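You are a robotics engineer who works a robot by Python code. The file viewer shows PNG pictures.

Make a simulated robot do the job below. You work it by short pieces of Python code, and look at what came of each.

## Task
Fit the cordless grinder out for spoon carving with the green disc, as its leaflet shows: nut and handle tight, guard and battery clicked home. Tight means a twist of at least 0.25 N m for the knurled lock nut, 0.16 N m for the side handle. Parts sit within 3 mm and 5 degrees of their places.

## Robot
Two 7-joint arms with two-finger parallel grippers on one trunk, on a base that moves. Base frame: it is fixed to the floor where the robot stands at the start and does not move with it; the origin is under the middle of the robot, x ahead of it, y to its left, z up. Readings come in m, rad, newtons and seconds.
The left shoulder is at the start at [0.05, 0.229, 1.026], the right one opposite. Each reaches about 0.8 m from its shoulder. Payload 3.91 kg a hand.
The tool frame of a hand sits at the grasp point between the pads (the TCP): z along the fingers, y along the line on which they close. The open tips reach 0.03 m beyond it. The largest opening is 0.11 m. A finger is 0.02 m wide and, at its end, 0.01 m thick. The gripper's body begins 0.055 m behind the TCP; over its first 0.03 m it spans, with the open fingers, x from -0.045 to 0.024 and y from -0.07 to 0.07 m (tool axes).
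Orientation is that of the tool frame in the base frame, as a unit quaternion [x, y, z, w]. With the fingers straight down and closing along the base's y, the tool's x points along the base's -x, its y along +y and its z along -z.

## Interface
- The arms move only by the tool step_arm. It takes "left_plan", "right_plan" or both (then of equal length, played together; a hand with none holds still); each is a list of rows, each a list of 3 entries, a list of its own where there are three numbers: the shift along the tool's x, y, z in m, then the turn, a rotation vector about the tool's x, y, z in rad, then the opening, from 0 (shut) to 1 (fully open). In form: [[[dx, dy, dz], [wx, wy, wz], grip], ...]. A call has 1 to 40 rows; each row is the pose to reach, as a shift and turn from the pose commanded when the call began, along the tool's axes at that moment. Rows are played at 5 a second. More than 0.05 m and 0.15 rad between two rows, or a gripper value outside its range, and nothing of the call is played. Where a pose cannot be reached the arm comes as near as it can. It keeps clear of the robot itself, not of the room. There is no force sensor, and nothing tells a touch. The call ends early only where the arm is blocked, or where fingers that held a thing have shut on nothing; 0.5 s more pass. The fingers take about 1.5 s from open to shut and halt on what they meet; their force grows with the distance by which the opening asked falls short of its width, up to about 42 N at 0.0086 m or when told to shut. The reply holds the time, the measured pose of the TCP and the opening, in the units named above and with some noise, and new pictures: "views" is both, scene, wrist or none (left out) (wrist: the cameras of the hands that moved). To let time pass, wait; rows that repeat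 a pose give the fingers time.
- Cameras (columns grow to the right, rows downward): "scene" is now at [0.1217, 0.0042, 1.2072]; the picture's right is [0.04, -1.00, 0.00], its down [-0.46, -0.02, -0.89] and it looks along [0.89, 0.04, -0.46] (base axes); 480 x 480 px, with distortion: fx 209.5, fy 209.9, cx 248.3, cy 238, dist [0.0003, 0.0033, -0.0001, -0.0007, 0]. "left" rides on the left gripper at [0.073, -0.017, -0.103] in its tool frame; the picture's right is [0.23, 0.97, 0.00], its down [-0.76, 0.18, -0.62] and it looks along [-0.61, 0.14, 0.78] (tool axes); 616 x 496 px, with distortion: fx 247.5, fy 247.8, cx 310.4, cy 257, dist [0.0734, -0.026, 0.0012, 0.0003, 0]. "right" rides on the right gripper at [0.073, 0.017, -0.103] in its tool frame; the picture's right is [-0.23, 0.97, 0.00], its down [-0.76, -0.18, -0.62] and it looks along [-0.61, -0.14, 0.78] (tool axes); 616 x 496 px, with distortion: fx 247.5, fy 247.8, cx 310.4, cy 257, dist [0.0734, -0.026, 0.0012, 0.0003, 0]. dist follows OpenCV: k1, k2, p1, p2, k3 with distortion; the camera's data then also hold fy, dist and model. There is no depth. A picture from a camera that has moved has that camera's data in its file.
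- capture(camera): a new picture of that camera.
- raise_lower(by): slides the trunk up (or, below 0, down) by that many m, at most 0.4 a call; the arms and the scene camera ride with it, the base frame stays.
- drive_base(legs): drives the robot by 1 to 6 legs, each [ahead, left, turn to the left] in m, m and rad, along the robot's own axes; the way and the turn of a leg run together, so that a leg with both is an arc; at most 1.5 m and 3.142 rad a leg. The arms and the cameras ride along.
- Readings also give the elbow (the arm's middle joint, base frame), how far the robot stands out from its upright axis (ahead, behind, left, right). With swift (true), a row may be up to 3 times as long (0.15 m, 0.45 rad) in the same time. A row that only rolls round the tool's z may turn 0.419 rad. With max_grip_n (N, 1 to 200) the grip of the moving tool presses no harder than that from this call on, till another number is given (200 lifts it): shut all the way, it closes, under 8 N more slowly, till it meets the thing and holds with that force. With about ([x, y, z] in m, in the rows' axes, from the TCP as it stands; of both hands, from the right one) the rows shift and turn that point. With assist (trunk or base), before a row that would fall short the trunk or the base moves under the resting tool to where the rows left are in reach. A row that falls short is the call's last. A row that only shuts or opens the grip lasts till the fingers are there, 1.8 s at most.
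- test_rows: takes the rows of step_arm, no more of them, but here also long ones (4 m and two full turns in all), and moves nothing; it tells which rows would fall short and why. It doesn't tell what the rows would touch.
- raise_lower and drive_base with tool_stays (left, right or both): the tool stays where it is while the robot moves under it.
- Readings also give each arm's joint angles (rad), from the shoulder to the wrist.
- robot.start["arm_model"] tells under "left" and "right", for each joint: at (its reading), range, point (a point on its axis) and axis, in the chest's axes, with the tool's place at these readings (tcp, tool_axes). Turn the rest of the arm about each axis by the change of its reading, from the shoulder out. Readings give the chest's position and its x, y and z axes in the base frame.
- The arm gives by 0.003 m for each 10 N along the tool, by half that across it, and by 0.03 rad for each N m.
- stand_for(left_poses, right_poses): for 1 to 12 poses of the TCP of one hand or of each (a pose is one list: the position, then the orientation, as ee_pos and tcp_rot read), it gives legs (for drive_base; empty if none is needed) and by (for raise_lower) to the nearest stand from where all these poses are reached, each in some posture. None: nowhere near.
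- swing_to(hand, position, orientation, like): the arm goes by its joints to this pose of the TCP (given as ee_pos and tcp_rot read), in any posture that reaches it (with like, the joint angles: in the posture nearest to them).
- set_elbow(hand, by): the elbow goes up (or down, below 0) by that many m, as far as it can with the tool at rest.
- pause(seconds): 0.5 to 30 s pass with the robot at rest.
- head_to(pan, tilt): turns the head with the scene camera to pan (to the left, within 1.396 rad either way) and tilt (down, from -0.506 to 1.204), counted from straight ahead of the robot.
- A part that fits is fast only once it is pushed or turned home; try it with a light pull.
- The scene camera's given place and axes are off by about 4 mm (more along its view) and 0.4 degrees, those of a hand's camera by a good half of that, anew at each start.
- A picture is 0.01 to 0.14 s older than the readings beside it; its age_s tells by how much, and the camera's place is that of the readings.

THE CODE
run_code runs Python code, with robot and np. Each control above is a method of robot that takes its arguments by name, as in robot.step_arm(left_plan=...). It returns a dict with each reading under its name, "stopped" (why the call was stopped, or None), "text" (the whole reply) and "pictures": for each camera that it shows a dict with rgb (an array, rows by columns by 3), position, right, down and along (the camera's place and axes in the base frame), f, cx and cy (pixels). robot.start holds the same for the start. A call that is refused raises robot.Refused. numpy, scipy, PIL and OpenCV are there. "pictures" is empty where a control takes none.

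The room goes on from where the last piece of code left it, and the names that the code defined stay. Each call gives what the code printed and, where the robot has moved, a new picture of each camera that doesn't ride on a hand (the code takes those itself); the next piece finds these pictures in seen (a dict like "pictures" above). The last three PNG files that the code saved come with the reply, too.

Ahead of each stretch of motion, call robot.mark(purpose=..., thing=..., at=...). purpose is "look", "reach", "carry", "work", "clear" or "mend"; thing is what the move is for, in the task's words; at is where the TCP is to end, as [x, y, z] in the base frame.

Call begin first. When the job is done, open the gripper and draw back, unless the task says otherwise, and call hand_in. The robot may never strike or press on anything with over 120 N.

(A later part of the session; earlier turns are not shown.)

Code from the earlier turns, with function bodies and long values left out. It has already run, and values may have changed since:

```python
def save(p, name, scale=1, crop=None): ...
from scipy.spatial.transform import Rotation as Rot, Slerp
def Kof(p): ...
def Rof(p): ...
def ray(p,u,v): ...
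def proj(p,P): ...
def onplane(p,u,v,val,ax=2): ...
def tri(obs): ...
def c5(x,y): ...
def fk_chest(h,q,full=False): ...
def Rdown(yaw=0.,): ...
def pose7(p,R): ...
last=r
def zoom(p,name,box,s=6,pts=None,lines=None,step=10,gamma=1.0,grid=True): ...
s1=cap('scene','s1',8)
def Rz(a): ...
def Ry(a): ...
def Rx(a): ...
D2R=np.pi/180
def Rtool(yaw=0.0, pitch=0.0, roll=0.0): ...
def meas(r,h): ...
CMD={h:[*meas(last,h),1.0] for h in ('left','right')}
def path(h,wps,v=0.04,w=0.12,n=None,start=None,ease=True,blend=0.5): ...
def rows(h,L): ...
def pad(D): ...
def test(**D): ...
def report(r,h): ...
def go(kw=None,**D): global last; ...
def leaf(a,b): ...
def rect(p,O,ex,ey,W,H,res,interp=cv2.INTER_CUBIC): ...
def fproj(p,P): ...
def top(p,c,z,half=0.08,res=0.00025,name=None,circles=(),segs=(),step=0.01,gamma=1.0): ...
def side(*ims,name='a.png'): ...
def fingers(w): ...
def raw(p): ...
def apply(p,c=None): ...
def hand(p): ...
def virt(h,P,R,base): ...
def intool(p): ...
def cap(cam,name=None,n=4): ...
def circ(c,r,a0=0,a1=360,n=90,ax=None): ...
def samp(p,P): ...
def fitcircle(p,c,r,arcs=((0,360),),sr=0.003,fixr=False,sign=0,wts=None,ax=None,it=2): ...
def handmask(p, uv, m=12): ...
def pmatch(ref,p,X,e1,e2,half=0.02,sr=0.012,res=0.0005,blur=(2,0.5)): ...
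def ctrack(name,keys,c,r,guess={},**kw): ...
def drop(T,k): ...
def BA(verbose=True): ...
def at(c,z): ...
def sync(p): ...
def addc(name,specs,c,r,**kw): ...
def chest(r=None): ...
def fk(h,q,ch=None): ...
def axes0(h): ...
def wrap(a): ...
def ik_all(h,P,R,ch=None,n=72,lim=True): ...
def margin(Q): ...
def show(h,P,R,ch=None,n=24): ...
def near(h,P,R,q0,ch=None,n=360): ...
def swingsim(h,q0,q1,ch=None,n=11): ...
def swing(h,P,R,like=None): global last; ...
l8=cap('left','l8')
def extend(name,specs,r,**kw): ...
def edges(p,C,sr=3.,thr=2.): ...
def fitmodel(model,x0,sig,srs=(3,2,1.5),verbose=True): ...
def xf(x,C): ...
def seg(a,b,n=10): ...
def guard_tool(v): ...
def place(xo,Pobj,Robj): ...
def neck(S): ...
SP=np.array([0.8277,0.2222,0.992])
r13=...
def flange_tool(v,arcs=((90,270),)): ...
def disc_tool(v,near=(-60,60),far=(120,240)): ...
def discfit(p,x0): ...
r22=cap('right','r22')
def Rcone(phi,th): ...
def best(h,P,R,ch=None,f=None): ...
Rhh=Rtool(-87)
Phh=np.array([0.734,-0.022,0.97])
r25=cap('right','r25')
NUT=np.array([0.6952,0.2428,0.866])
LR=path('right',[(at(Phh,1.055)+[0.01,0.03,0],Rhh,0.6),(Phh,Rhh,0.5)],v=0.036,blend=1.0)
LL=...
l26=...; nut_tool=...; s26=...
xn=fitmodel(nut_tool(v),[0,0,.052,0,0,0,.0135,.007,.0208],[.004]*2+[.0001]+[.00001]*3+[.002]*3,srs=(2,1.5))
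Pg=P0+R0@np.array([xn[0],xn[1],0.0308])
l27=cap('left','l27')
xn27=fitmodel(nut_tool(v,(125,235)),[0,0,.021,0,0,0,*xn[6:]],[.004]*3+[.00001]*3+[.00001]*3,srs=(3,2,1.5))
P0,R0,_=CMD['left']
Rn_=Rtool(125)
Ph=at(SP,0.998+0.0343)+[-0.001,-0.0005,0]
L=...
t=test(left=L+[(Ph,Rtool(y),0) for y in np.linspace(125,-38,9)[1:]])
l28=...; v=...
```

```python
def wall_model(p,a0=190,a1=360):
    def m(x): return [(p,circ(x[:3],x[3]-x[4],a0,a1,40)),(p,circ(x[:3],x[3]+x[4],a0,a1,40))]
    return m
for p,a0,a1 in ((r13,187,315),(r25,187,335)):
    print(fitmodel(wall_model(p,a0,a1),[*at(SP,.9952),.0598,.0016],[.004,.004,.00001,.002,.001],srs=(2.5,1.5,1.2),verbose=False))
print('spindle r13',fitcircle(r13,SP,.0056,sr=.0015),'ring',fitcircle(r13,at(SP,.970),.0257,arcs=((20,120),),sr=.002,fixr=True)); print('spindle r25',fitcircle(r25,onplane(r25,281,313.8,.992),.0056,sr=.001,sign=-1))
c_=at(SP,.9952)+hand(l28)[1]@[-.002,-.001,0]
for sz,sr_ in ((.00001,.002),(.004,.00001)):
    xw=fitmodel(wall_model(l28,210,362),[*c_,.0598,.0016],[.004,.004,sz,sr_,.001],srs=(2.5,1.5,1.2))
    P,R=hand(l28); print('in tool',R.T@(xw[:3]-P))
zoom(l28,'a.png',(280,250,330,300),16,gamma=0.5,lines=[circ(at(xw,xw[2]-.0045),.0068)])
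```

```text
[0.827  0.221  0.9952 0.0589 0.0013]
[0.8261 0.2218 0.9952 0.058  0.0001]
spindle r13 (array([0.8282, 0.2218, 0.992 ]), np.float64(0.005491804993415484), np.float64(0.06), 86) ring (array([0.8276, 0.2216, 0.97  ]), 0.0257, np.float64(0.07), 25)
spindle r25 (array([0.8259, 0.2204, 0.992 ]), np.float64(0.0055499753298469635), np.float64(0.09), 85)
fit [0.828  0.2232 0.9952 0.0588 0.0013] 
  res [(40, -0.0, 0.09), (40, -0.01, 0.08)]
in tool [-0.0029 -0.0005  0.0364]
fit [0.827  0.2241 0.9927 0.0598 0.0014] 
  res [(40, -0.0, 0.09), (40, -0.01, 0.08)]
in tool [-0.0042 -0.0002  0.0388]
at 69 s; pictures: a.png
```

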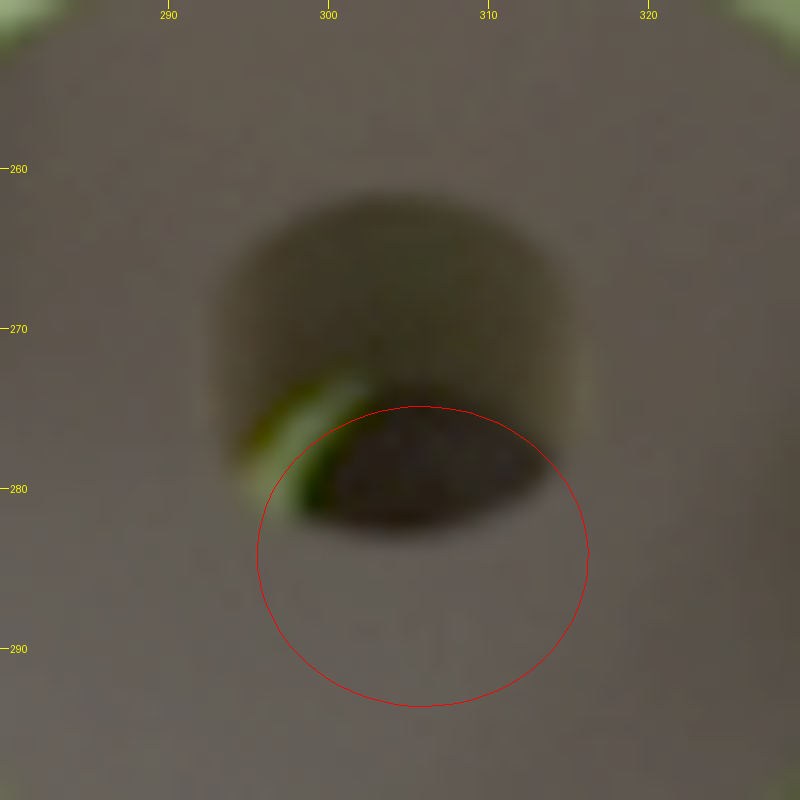

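```python
P0,R0,_=CMD['left']; Pc=P0+R0@[-0.004,-0.0007,0]
go(left=path('left',[(Pc+[0,0,-.002],R0),(Pc+[0,0,-.005],R0)],n=3))
def nutcheck(name,arc=(210,362),dz=0):
    p=cap('left',name); P,R=hand(p); v=intool(p)
    xn_=fitmodel(nut_tool(v,(125,235)),xn27,[.004]*3+[.00001]*3+[.00001]*3,srs=(4,3,2,1.5),verbose=False)
    xw=fitmodel(wall_model(p,*arc),[*at(P+R@[.0005,0,.03],.994),.0593,.0014],[.004,.004,.004,.00001,.0001],srs=(2.5,2,1.5,1.2))
    print('hand',P,'nut top in tool',xn_[:3],'wall top centre in tool',R.T@(xw[:3]-P),'nut top above wall top %.1f mm'%(1000*((R.T@(xw[:3]-P))[2]-xn_[2])))
    return p,xw,zoom(p,None,(190,215,420,410),4.5,gamma=0.65,lines=[c for _,c in wall_model(p,*arc)(xw)])
l29,xw,im=nutcheck('l29'); side(im,zoom(l29,None,(280,250,330,300),14,gamma=0.5))
```

```text
left t 70.1 pos [0.8255 0.2236 1.0258] err mm [ 0.5 -1.8 -1.5] rot err(base) mrad [-1.8 -3.5  1.3] open 0.04 
   q [ 1.614  0.22  -1.604  1.215 -1.524  1.56  -0.042] elbow [0.6283 0.4504 1.216 ] chest [0.2939 0.1441 1.2049] stopped None
fit [0.8267 0.2234 0.993  0.0593 0.0013] 
  res [(40, -0.0, 0.09), (40, 0.0, 0.01)]
hand [0.8265 0.2235 1.0249] nut top in tool [ 0.0005 -0.0003  0.0203] wall top centre in tool [ 0.     -0.      0.0319] nut top above wall top 11.5 mm
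at 70 s; pictures: scene, a.png
```

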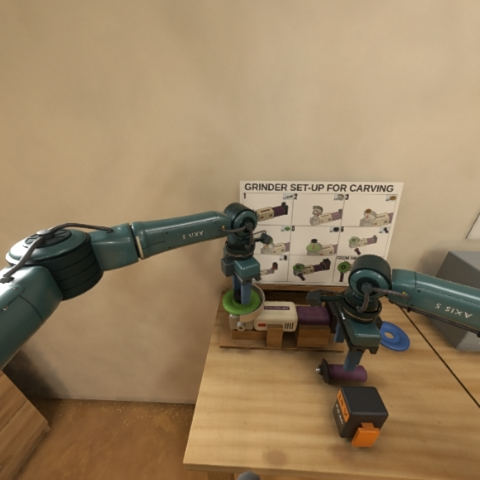

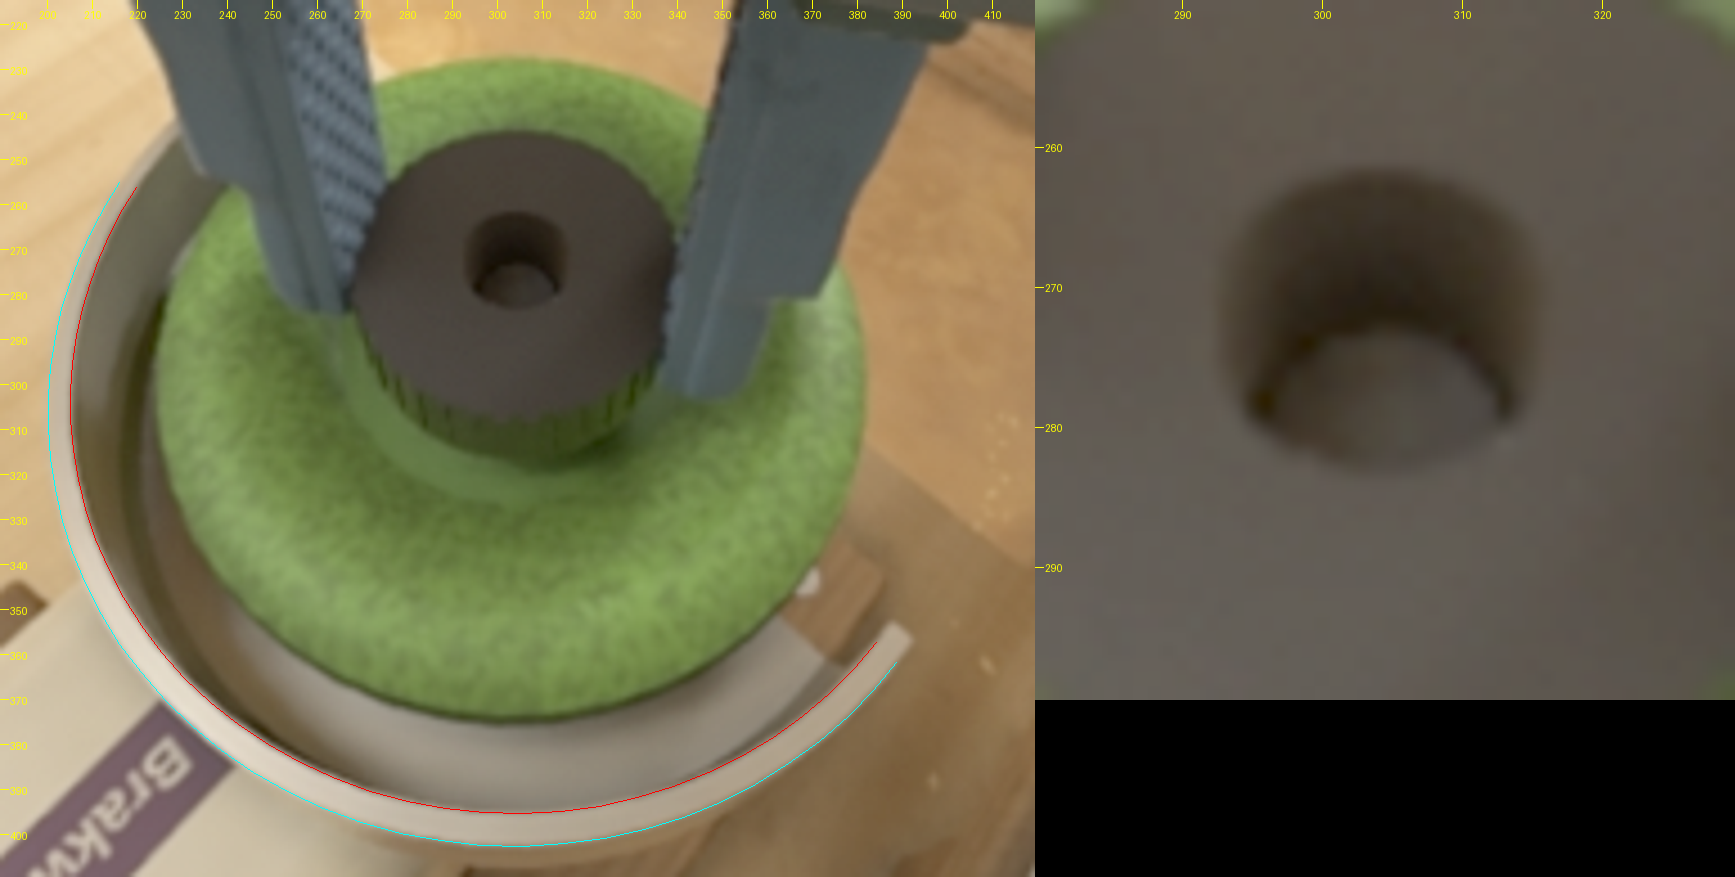

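```python
P0,R0,_=CMD['left']
robot.mark(purpose="work", thing="knurled lock nut", at=at(P0,1.016).tolist())
go(left=path('left',[(P0+R0@[-0.0003,0,0.004],R0)],n=3))
l30,xw,im=nutcheck('l30'); side(im,zoom(l30,None,(280,250,330,300),14,gamma=0.5))
```

```text
left t 70.8 pos [0.8253 0.2237 1.0258] err mm [ 0.5 -1.9  2.5] rot err(base) mrad [-1.8 -3.5 -0.5] open 0.0399 
   q [ 1.614  0.223 -1.604  1.222 -1.525  1.557 -0.04 ] elbow [0.626  0.4468 1.2167] chest [0.2939 0.1439 1.205 ] stopped None
fit [0.8273 0.224  0.9933 0.0593 0.0013] 
  res [(40, 0.0, 0.09), (40, 0.0, 0.09)]
hand [0.827  0.2241 1.0251] nut top in tool [ 0.0005 -0.0002  0.0204] wall top centre in tool [ 0.     -0.      0.0318] nut top above wall top 11.5 mm
at 71 s; pictures: scene, a.png
```

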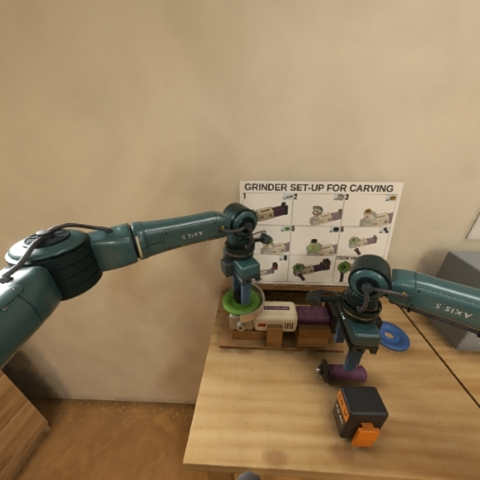

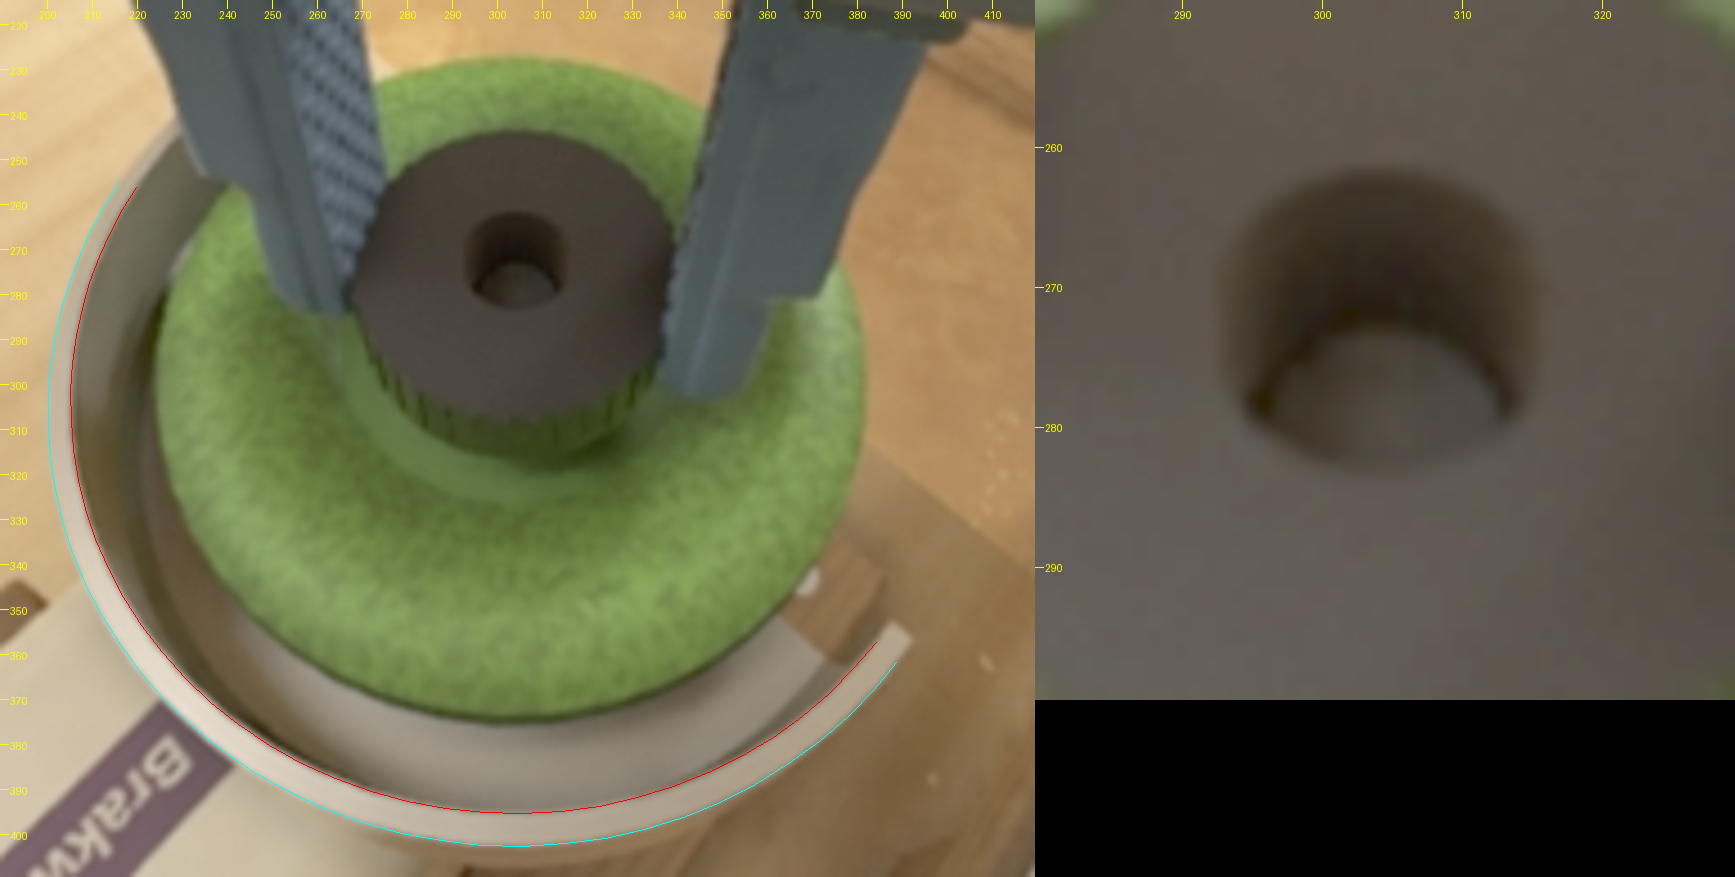

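```python
def roll(h,deg,dz=0.,g=None,start=None,w=0.3,dp=(0,0)):
    P0,R0,g0=start if start is not None else CMD[h]
    n=int(np.ceil(abs(deg)*D2R/w))+(1 if abs(deg)>60 else 0); sp=np.ones(n)
    if abs(deg)>60: sp[0]=sp[-1]=0.5
    return [(P0+R0@np.array([dp[0],dp[1],dz])*s,R0@Rz(deg*D2R*s),g0 if g is None else g) for s in np.cumsum(sp)/sp.sum()]
go(left=roll('left',163))
l31=cap('left','l31'); v=intool(l31); print(hand(l31)[0])
xn31=fitmodel(nut_tool(v,(125,235)),xn27,[.004]*3+[.00001]*3+[.00001]*3,srs=(3,2,1.5))
side(zoom(l31,None,(190,200,420,400),4.5,gamma=0.65),zoom(l31,None,(280,250,330,300),14,gamma=0.5))
```

```text
left t 73.6 pos [0.8263 0.2202 1.0244] err mm [ 1.5 -5.4  1.1] rot err(base) mrad [-7.6 -3.7  1.4] open 0.0383 
   q [ 1.59   0.218 -1.569  1.211 -1.553  1.574 -2.887] elbow [0.6305 0.4501 1.2112] chest [0.2935 0.1446 1.2046] stopped None
[0.8277 0.2229 1.0245]
fit [ 0.002  -0.0002  0.02    0.     -0.     -0.      0.0132  0.007   0.0208] 
  res [(30, 0.01, 0.08), (20, 0.06, 0.16), (28, 0.18, 0.39)]
at 74 s; pictures: scene, a.png
```

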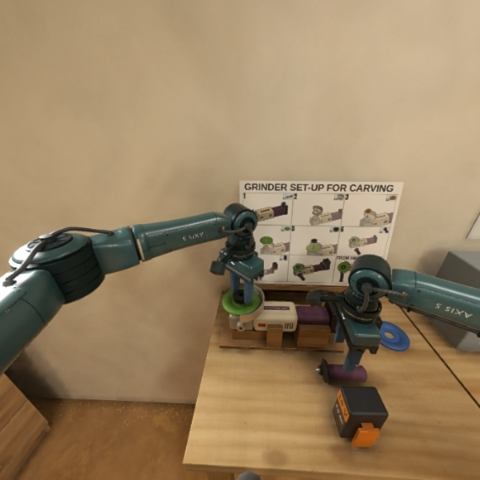

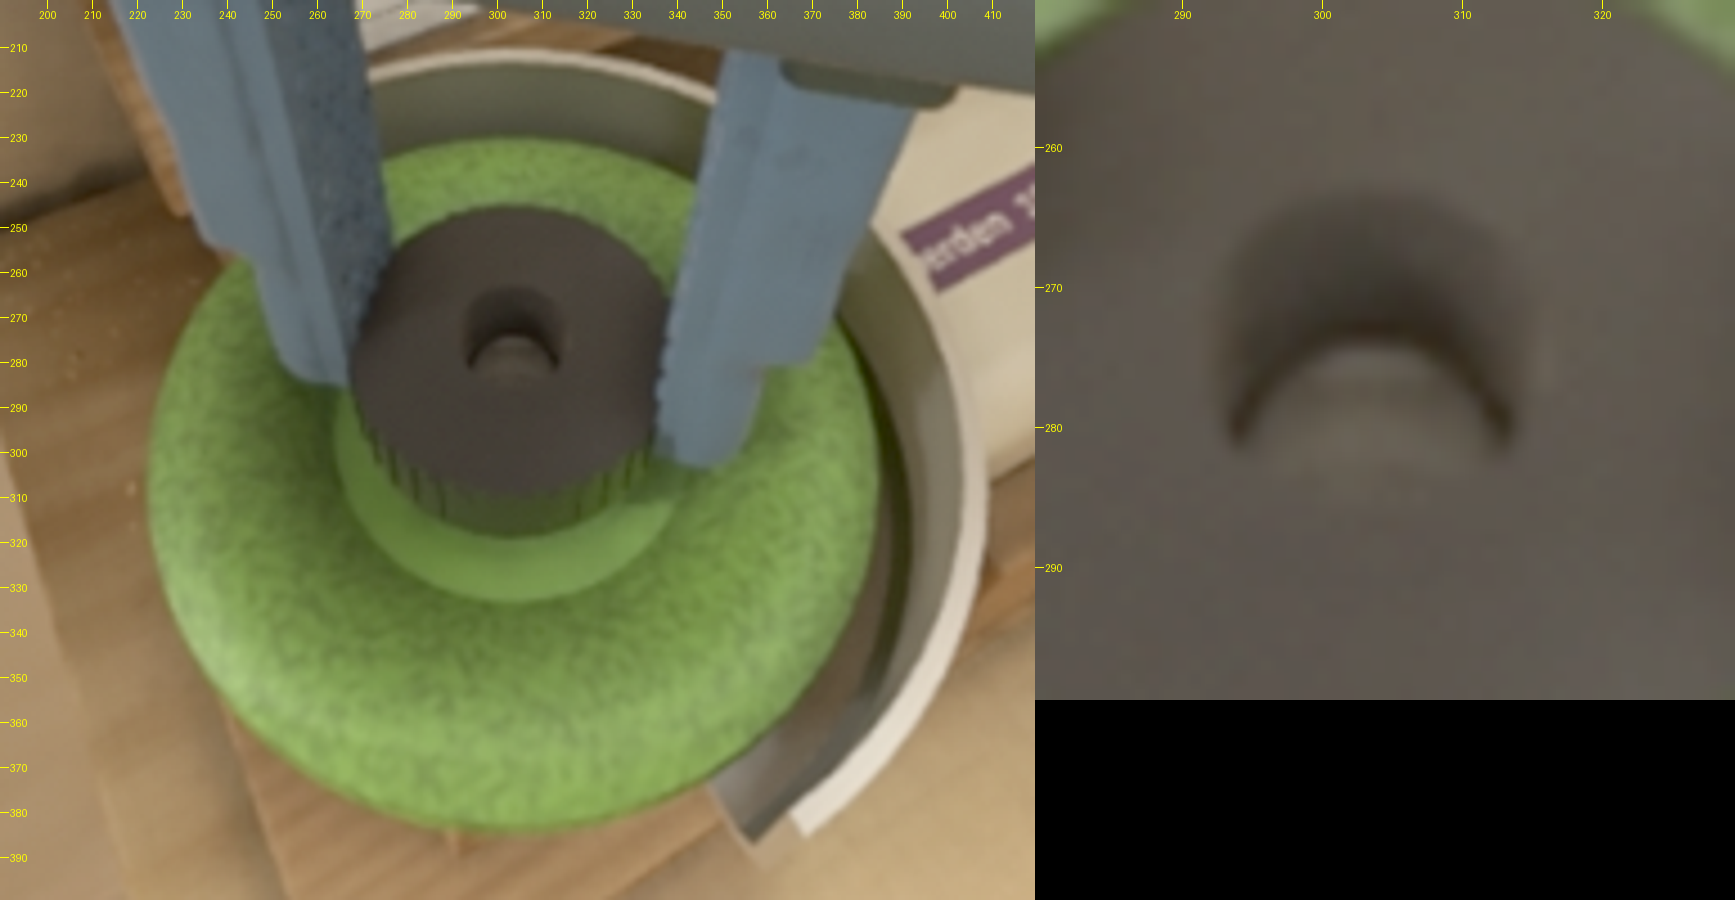

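```python
P,R=hand(l31)
def wall2(p,arcs):
    def m(x): return [c for a in arcs for c in wall_model(p,*a)(x)]
    return m
xw31=fitmodel(wall2(l31,((187,262),(300,335))),[*at(P+R@[.002,0,.03],.9935),.0593,.0013],[.004,.004,.004,.00001,.0001],srs=(2.5,2,1.5,1.2)); print(R.T@(xw31[:3]-P), xn31[:3])
side(top(l30,xw,.9835,0.06,0.00017),top(l31,xw31,.9835,0.06,0.00017))
side(zoom(l29,None,(262,255,345,325),7,gamma=0.5),zoom(l30,None,(262,255,345,325),7,gamma=0.5),zoom(l31,None,(262,255,345,325),7,gamma=0.5),name='b.png')
s31=cap('scene','s31',8); side(zoom(s26,None,(215,270,275,335),10),zoom(s31,None,(215,270,275,335),10),name='c.png')
print(last['text'])
```

```text
fit [0.8265 0.2235 0.9942 0.0593 0.0014] 
  res [(40, -0.0, 0.0), (40, 0.01, 0.01), (40, -0.0, 0.1), (40, -0.1, 0.1)]
[ 0.0016 -0.0001  0.0303] [ 0.002  -0.0002  0.02  ]
clock: 73.6
left_ee_pos: [0.8263, 0.2202, 1.0244]
left_tcp_rot: [0.325, 0.946, -0.003, 0.003]
left_opening: 0.0383
left_joint angles: [1.59, 0.218, -1.569, 1.211, -1.553, 1.574, -2.887]
left_elbow: [0.6305, 0.4501, 1.2112]
right_ee_pos: [0.7333, -0.0238, 0.9687]
right_tcp_rot: [0.687, 0.727, 0.0, 0.0]
right_opening: 0.055
right_joint angles: [1.346, 0.867, -1.443, 1.93, -1.723, 1.581, -0.496]
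right_elbow: [0.587, -0.2854, 1.1589]
left joints allow a turn about the tool's z of: [0.0, -5.934]
trunk travel left (down, up): [-0.425, 0.078]
robot x, y, heading: [0.2907, 0.1502, 0.075]
stands out: [0.594, 0.295, 0.337, 0.517]
chest position: [0.2935, 0.1446, 1.2046]
chest axes: [[0.997, 0.0772, -0.0003], [-0.0772, 0.997, 0.0007], [0.0003, -0.0006, 1.0]]
head pan, tilt: [0.045, 0.48]
at 74 s; pictures: a.png, b.png, c.png
```

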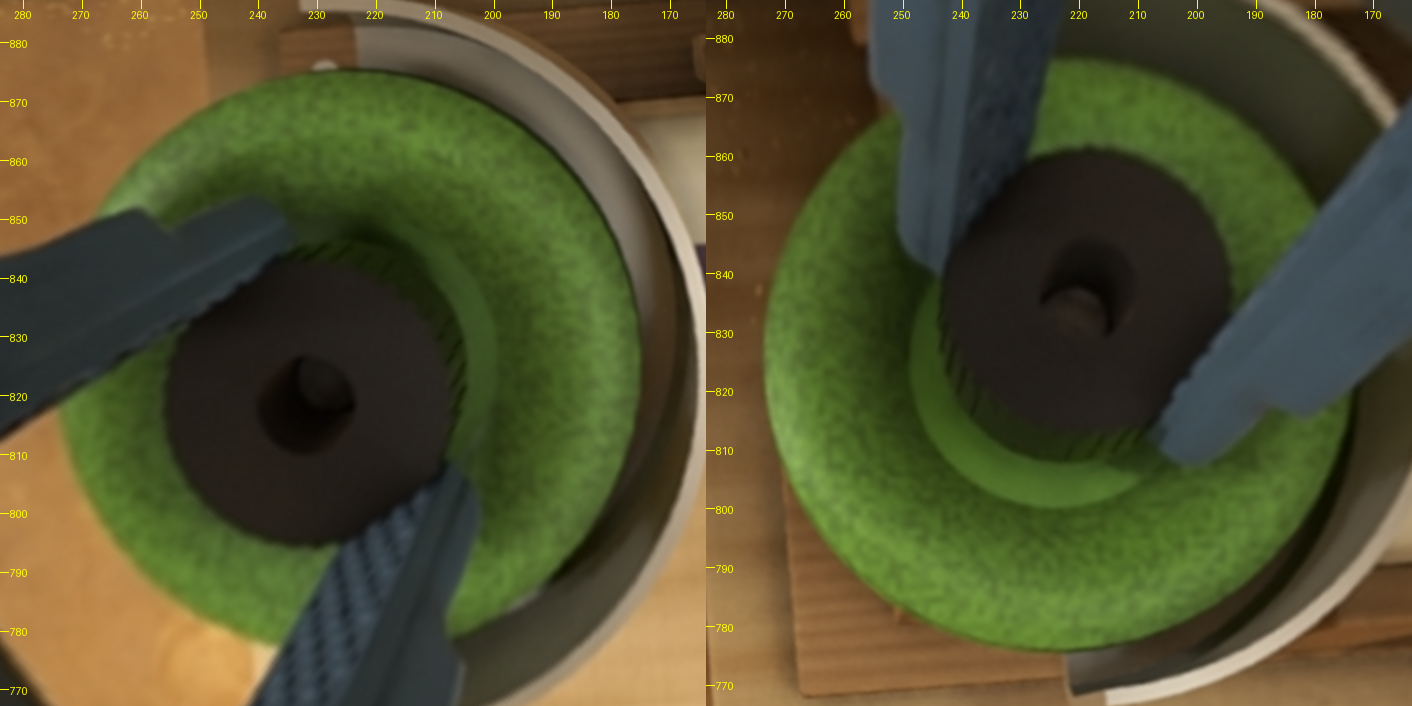

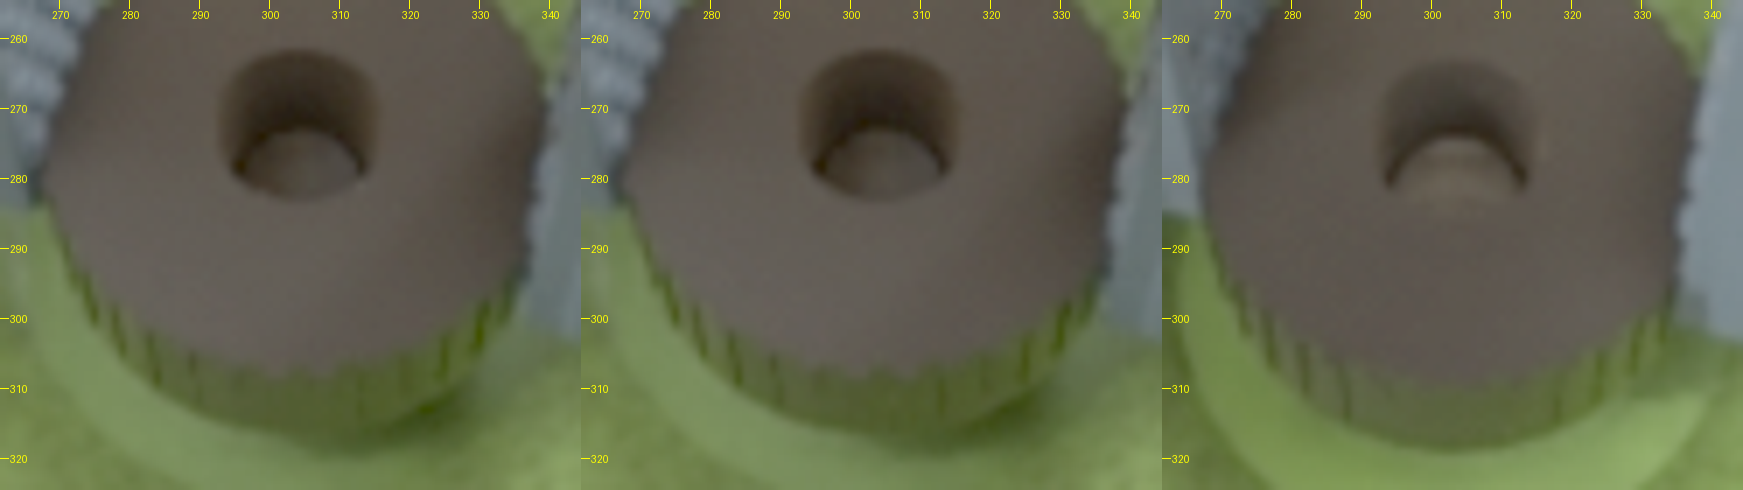

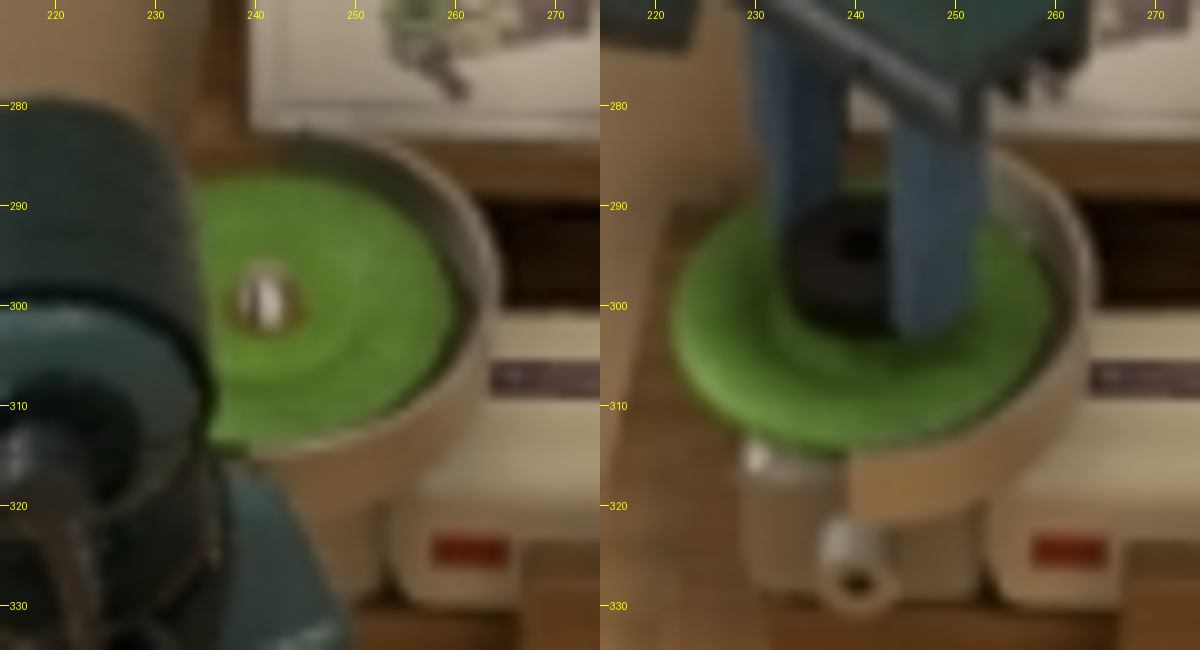

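```python
P0,R0,_=CMD['left']
go(left=path('left',[(P0+[0.0003,-0.0015,0.006],R0)],n=2))
def nutcheck(name,arcs,show=True):
    p=cap('left',name); P,R=hand(p); v=intool(p)
    xn_=fitmodel(nut_tool(v,(125,235)),xn31,[.004]*3+[.00001]*3+[.00001]*3,srs=(5,4,3,2,1.5),verbose=False)
    xw=fitmodel(wall2(p,arcs),[*at(P+R@[xn_[0]-.0004,xn_[1],.03],.9937),.0593,.0013],[.004,.004,.004,.00001,.00001],srs=(2.5,2,1.5,1.2),verbose=False)
    w=R.T@(xw[:3]-P)
    print('   hand',P,'nut top in tool',xn_[:3],'wall centre in tool',w,'NUT ABOVE WALL %.1f mm'%(1000*(w[2]-xn_[2])))
    if show: side(zoom(p,None,(190,200,420,410),4.5,gamma=0.65,lines=[c for _,c in wall2(p,arcs)(xw)]),zoom(p,None,(262,250,345,330),9,gamma=0.5))
    return p,xn_,w
AE=((187,262),(300,335))
l32,xn_,w=nutcheck('l32',AE)
```

```text
left t 74.1 pos [0.8263 0.2202 1.0244] err mm [ 1.2 -3.9 -4.9] rot err(base) mrad [-7.  -1.8  1.4] open 0.0383 
   q [ 1.592  0.218 -1.569  1.215 -1.553  1.576 -2.885] elbow [0.6305 0.4501 1.2112] chest [0.2939 0.1452 1.2037] stopped None
   hand [0.8277 0.2229 1.0245] nut top in tool [ 0.002  -0.0002  0.02  ] wall centre in tool [ 0.0016 -0.0001  0.0303] NUT ABOVE WALL 10.3 mm
at 74 s; pictures: scene, a.png
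```

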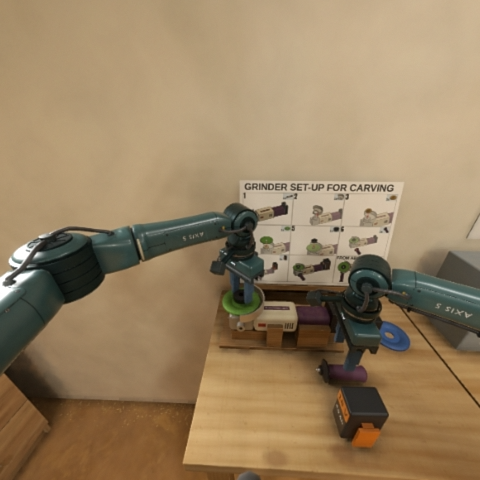

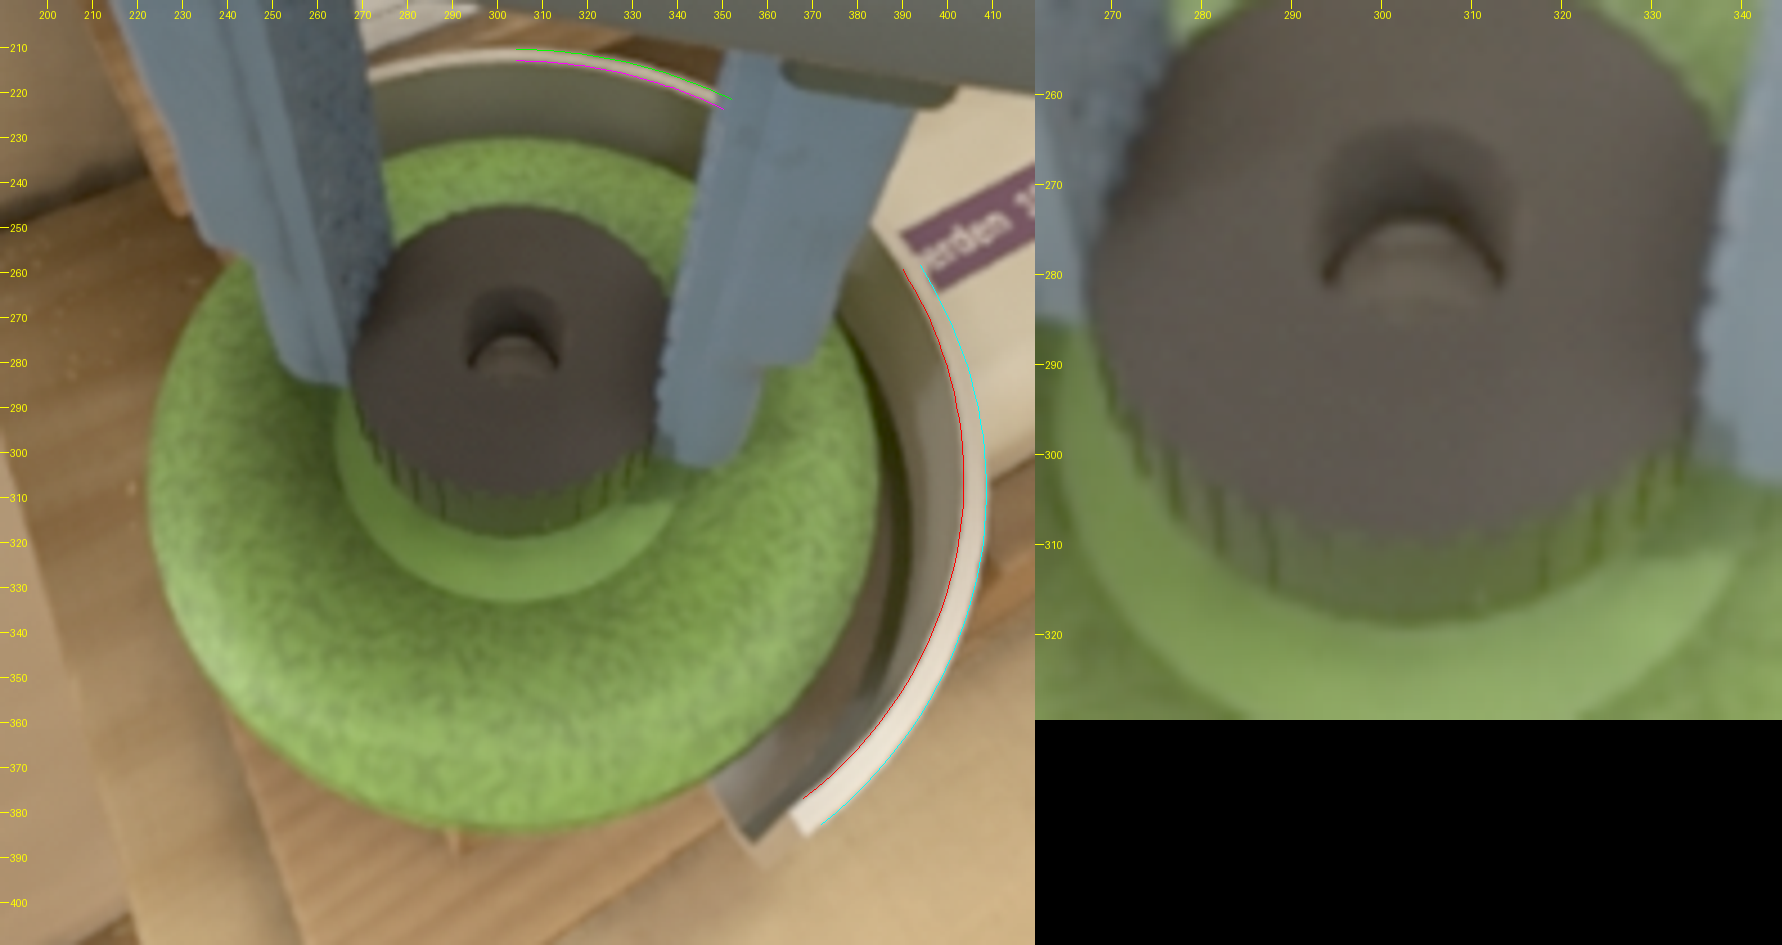

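```python
P0,R0,_=CMD['left']; Pn=at(P0,1.0252); GO=0.475
L=[(Pn,R0,0.0),(Pn,R0,GO),(Pn,R0,GO)]; L+=roll('left',-178,start=L[-1],w=0.39)
go(left=L)
AS=((222,362),)
l33,xn_,w=nutcheck('l33',AS)
```

```text
left t 77.1 pos [0.8265 0.2214 1.0245] err mm [ 1.4 -2.7 -0.7] rot err(base) mrad [-1.2  2.6  0.2] open 0.052 
   q [ 1.63   0.211 -1.634  1.204 -1.497  1.546  0.216] elbow [0.6248 0.4489 1.2206] chest [0.2928 0.1451 1.2036] stopped None
   hand [0.8277 0.2236 1.0233] nut top in tool [-0.0012 -0.0004  0.0195] wall centre in tool [-0.0017 -0.0001  0.0301] NUT ABOVE WALL 10.6 mm
at 77 s; pictures: scene, a.png
```

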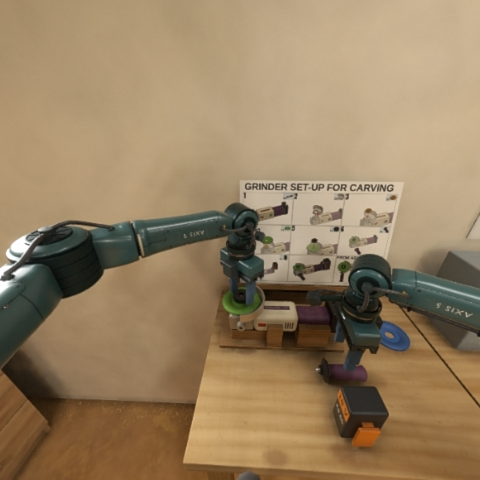

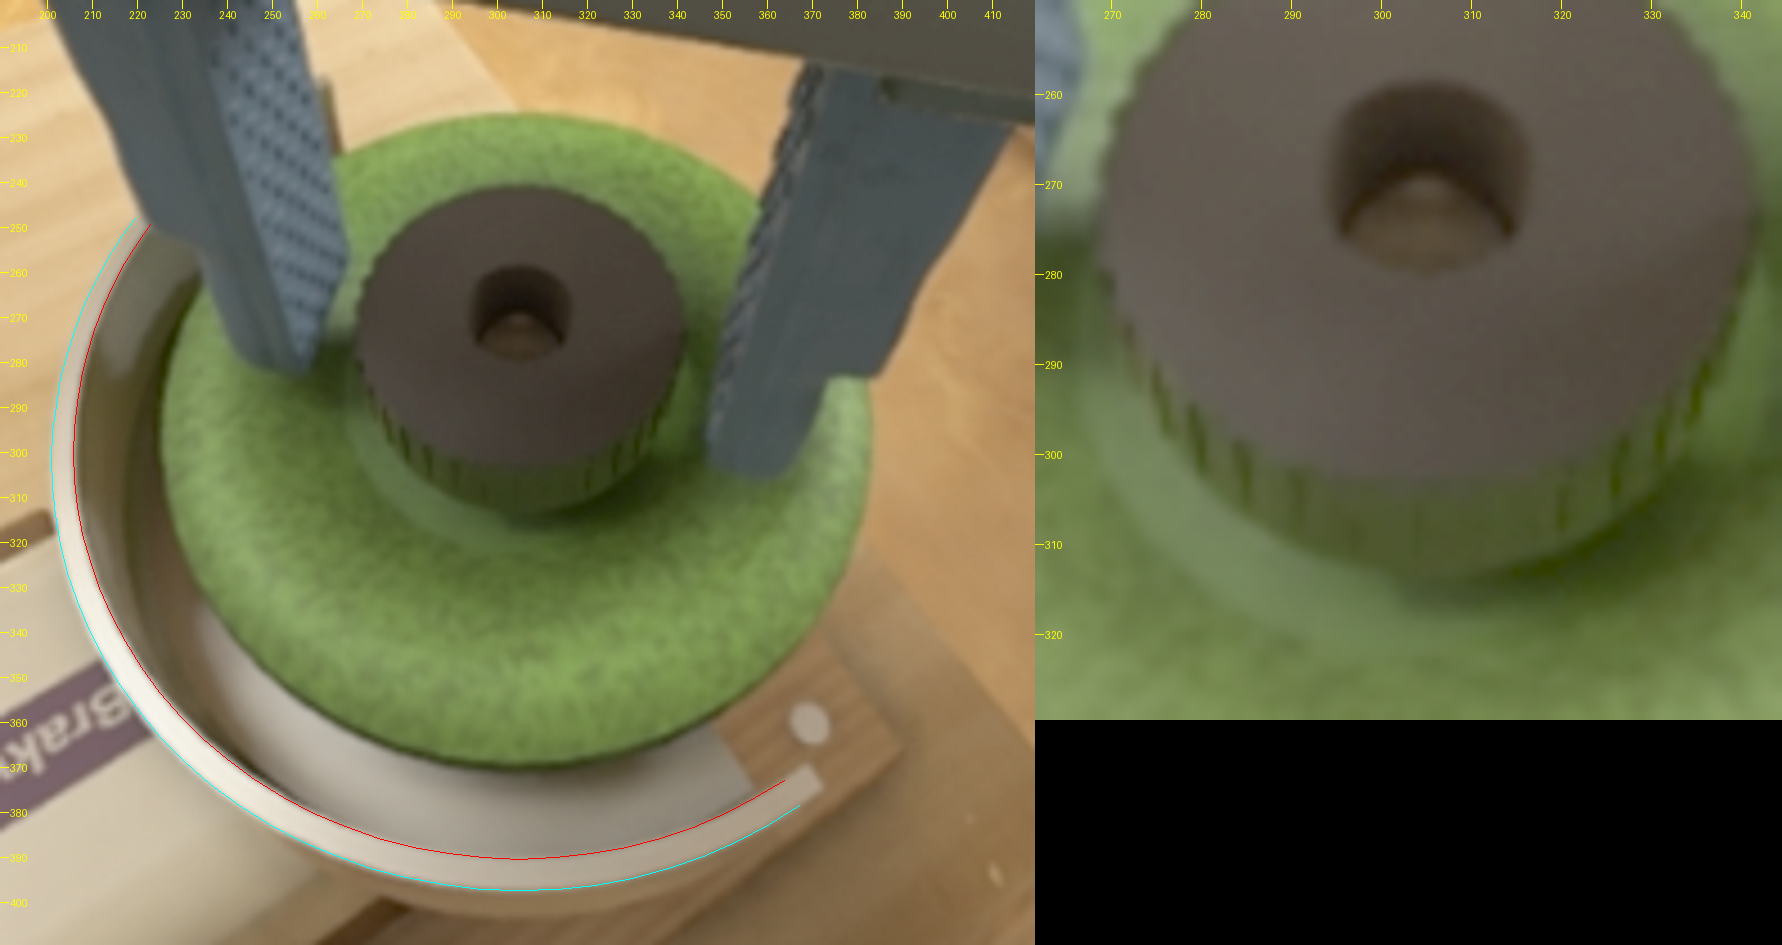

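```python
P0,R0,_=CMD['left']; Pn=P0+R0@[-0.0013,-0.0003,-0.0003]
HT=[10.3]
def stroke(first=None,deg=178):
    if first is None:
        P0,R0,_=CMD['left']; L=[(P0,R0,GO)]; L+=roll('left',-178,start=L[-1],w=0.39)
    else: L=[first]
    L.append((L[-1][0],L[-1][1],0.0)); L+=roll('left',deg,dz=0.002*deg/360,start=L[-1],w=0.35)
    return go(left=L)
def twist(h): 
    P,R=meas(last,h); return Rot.from_matrix(CMD[h][1].T@R).as_rotvec()[2]*1000
for i in range(3):
    r=stroke((Pn,R0,GO) if i==0 else None)
    p,xn_,w=nutcheck('ln%d'%i,AE); HT.append(1000*(w[2]-xn_[2])); print('   twist mrad %.1f'%twist('left'))
    if r['stopped'] or abs(twist('left'))>12 or abs(xn_[0])>0.004 or HT[-2]-HT[-1]<0.4: break
print(np.round(HT,1))
```

```text
left t 80.5 pos [0.8269 0.2217 1.023 ] err mm [ 2.6 -3.5 -1.5] rot err(base) mrad [-0.7 -1.9  1.4] open 0.0381 
   q [ 1.599  0.222 -1.58   1.222 -1.546  1.573 -2.883] elbow [0.6284 0.4492 1.2123] chest [0.2937 0.1448 1.2034] stopped None
   hand [0.8269 0.2239 1.024 ] nut top in tool [ 0.0002 -0.0002  0.0204] wall centre in tool [-0.0003 -0.0001  0.0298] NUT ABOVE WALL 9.4 mm
   twist mrad -1.4
left t 86.5 pos [0.8272 0.2219 1.0236] err mm [ 2.9 -3.3  0.1] rot err(base) mrad [-1.3 -3.8 -3. ] open 0.0381 
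   q [ 1.599  0.216 -1.578  1.211 -1.546  1.574 -2.89 ] elbow [0.6241 0.4478 1.2123] chest [0.2928 0.1446 1.2041] stopped None
   hand [0.828  0.2228 1.0237] nut top in tool [ 0.0012 -0.0002  0.0213] wall centre in tool [ 0.0007 -0.0001  0.0297] NUT ABOVE WALL 8.4 mm
   twist mrad 3.0
left t 92.5 pos [0.825  0.2221 1.023 ] err mm [ 0.7 -3.1  0.5] rot err(base) mrad [-2.5 -1.2 -1.2] open 0.0381 
   q [ 1.599  0.222 -1.578  1.216 -1.543  1.576 -2.889] elbow [0.6276 0.4485 1.21  ] chest [0.294  0.1453 1.2013] stopped None
   hand [0.8267 0.2225 1.0211] nut top in tool [ 0.0003 -0.0002  0.0211] wall centre in tool [-0.0002 -0.0002  0.0286] NUT ABOVE WALL 7.4 mm
   twist mrad 1.2
[10.3  9.4  8.4  7.4]
at 92 s; pictures: scene, a.png
```

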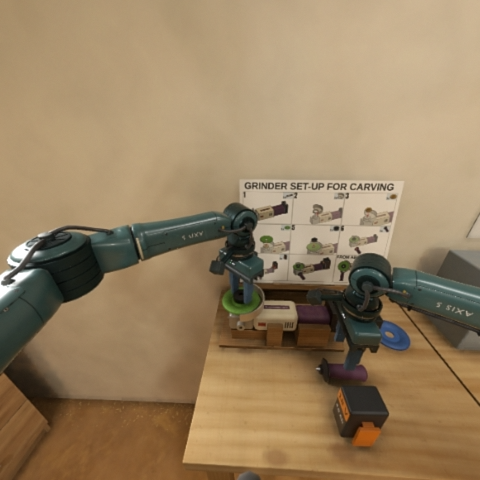

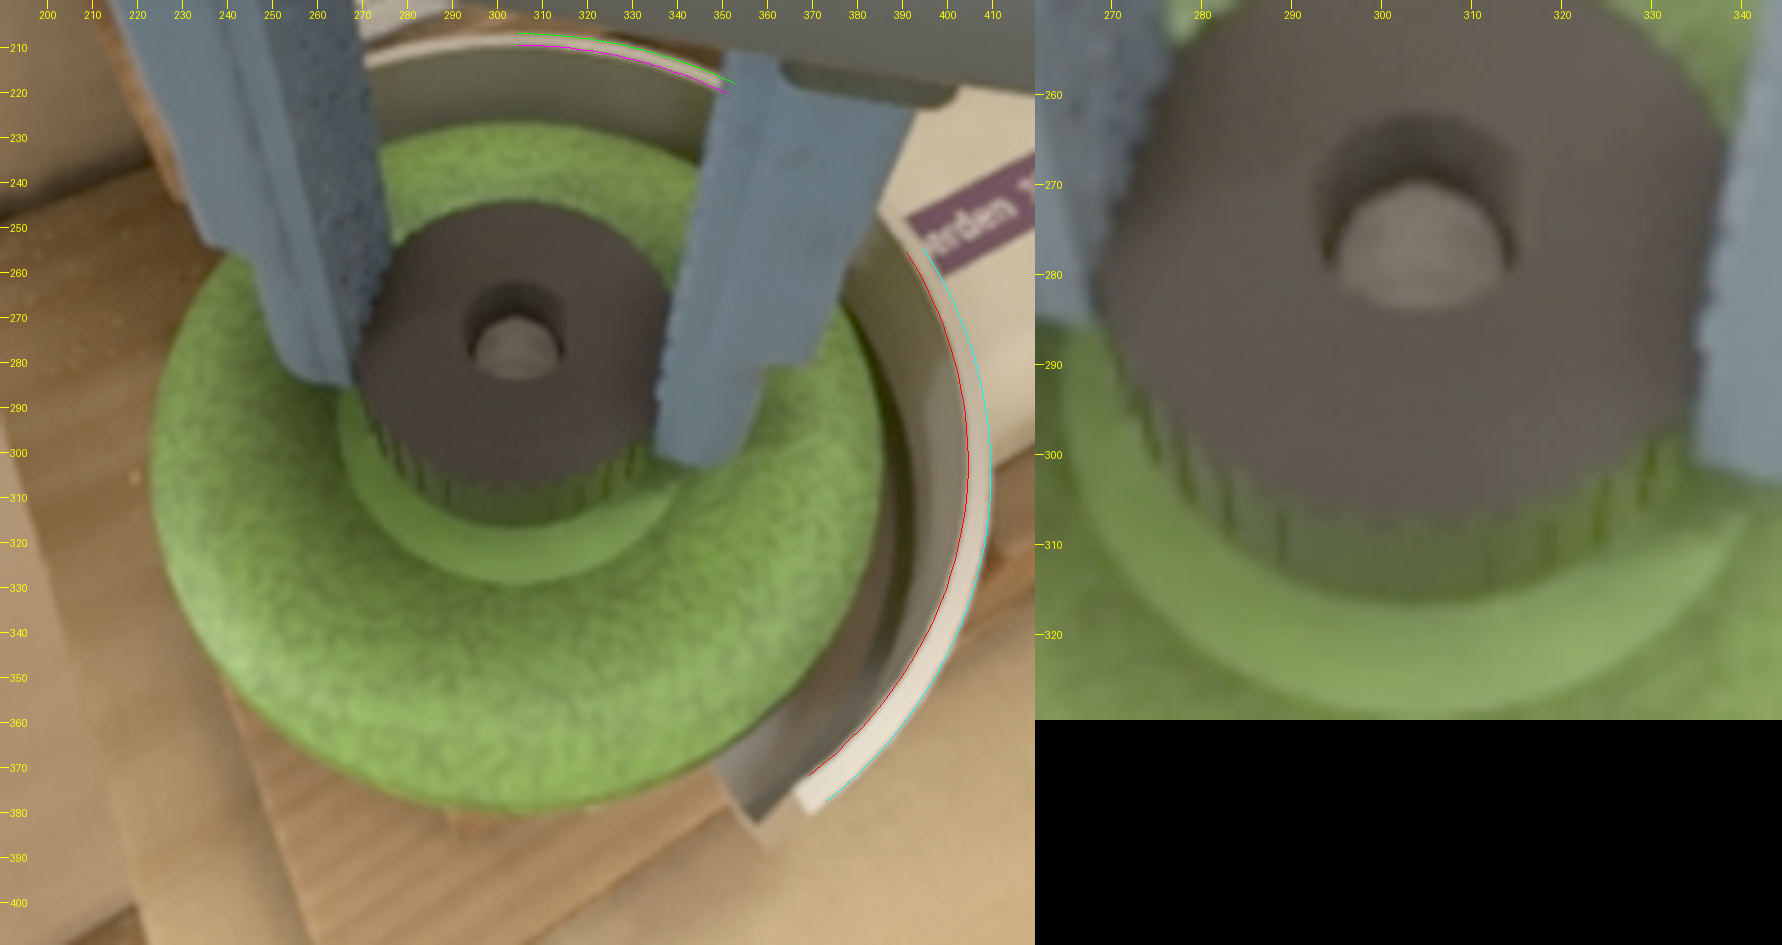

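```python
def discgap(p,xn_,w):
    v=intool(p)
    m=lambda x:[(v,circ(x[:3],.025,-70,70,30)),(v,circ(x[:3]+[0,0,.0005],.05,-50,85,40)),(v,circ(x[:3]+[0,0,-.0023],.05,150,200,20))]
    x=fitmodel(m,[w[0]+.0004,w[1],w[2]+.012],[.003]*3,srs=(2,1.5,1),verbose=False); print('   disc flat in tool',x,'gap %.1f mm'%(1000*(x[2]-xn_[2]-.0135)))
discgap(p,xn_,w)
for i in range(3,7):
    r=stroke()
    p,xn_,w=nutcheck('ln%d'%i,AE); HT.append(1000*(w[2]-xn_[2])); print('   twist mrad %.1f'%twist('left')); discgap(p,xn_,w)
    if r['stopped'] or abs(twist('left'))>12 or abs(xn_[0])>0.004 or HT[-2]-HT[-1]<0.6: break
print(np.round(HT,1))
```

```text
disc flat in tool [ 0.0005 -0.0001  0.0408] gap 6.2 mm
left t 98.7 pos [0.8252 0.2212 1.0214] err mm [ 0.9 -4.  -0.1] rot err(base) mrad [-4.5 -6.9 -1.2] open 0.0381 
   q [ 1.583  0.223 -1.573  1.225 -1.562  1.567 -2.882] elbow [0.6279 0.4538 1.208 ] chest [0.2943 0.145  1.2052] stopped None
   hand [0.8266 0.2223 1.0196] nut top in tool [ 0.0009 -0.0002  0.0203] wall centre in tool [ 0.0005 -0.      0.0267] NUT ABOVE WALL 6.4 mm
   twist mrad 1.2
   disc flat in tool [ 0.0013 -0.0002  0.039 ] gap 5.2 mm
left t 104.9 pos [0.8249 0.2215 1.021 ] err mm [ 0.6 -3.7  0.4] rot err(base) mrad [-3.2 -3.1 -1.2] open 0.0381 
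   q [ 1.592  0.223 -1.585  1.223 -1.548  1.562 -2.885] elbow [0.6289 0.4481 1.2108] chest [0.2936 0.1454 1.2033] stopped None
   hand [0.8249 0.2225 1.0193] nut top in tool [ 0.0004 -0.0002  0.021 ] wall centre in tool [-0.0002 -0.0002  0.0266] NUT ABOVE WALL 5.6 mm
   twist mrad 1.2
   disc flat in tool [ 0.0006 -0.0001  0.0389] gap 4.4 mm
left t 111.0 pos [0.8249 0.2224 1.0203] err mm [ 0.6 -2.8  0.7] rot err(base) mrad [-2.  -5.7 -4.9] open 0.0381 
   q [ 1.581  0.222 -1.58   1.222 -1.56   1.564 -2.885] elbow [0.6282 0.4479 1.2103] chest [0.2948 0.1451 1.2074] stopped None
   hand [0.828  0.2229 1.0196] nut top in tool [ 0.0004 -0.0001  0.0213] wall centre in tool [ 0.0001 -0.      0.0256] NUT ABOVE WALL 4.2 mm
   twist mrad 4.9
   disc flat in tool [ 0.0008 -0.0003  0.0378] gap 3.0 mm
left t 117.3 pos [0.8266 0.222  1.0184] err mm [ 2.3 -3.2 -0.2] rot err(base) mrad [-3.2 -3.1 -3. ] open 0.0381 
   q [ 1.581  0.222 -1.581  1.218 -1.559  1.56  -2.887] elbow [0.6309 0.4503 1.2092] chest [0.2949 0.1453 1.207 ] stopped None
   hand [0.8261 0.2231 1.0173] nut top in tool [ 0.0008 -0.0001  0.0212] wall centre in tool [ 0.0004 -0.0002  0.0246] NUT ABOVE WALL 3.5 mm
   twist mrad 3.0
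   disc flat in tool [ 0.0013 -0.0002  0.0367] gap 2.1 mm
[10.3  9.4  8.4  7.4  6.4  5.6  4.2  3.5]
at 117 s; pictures: scene, a.png
```

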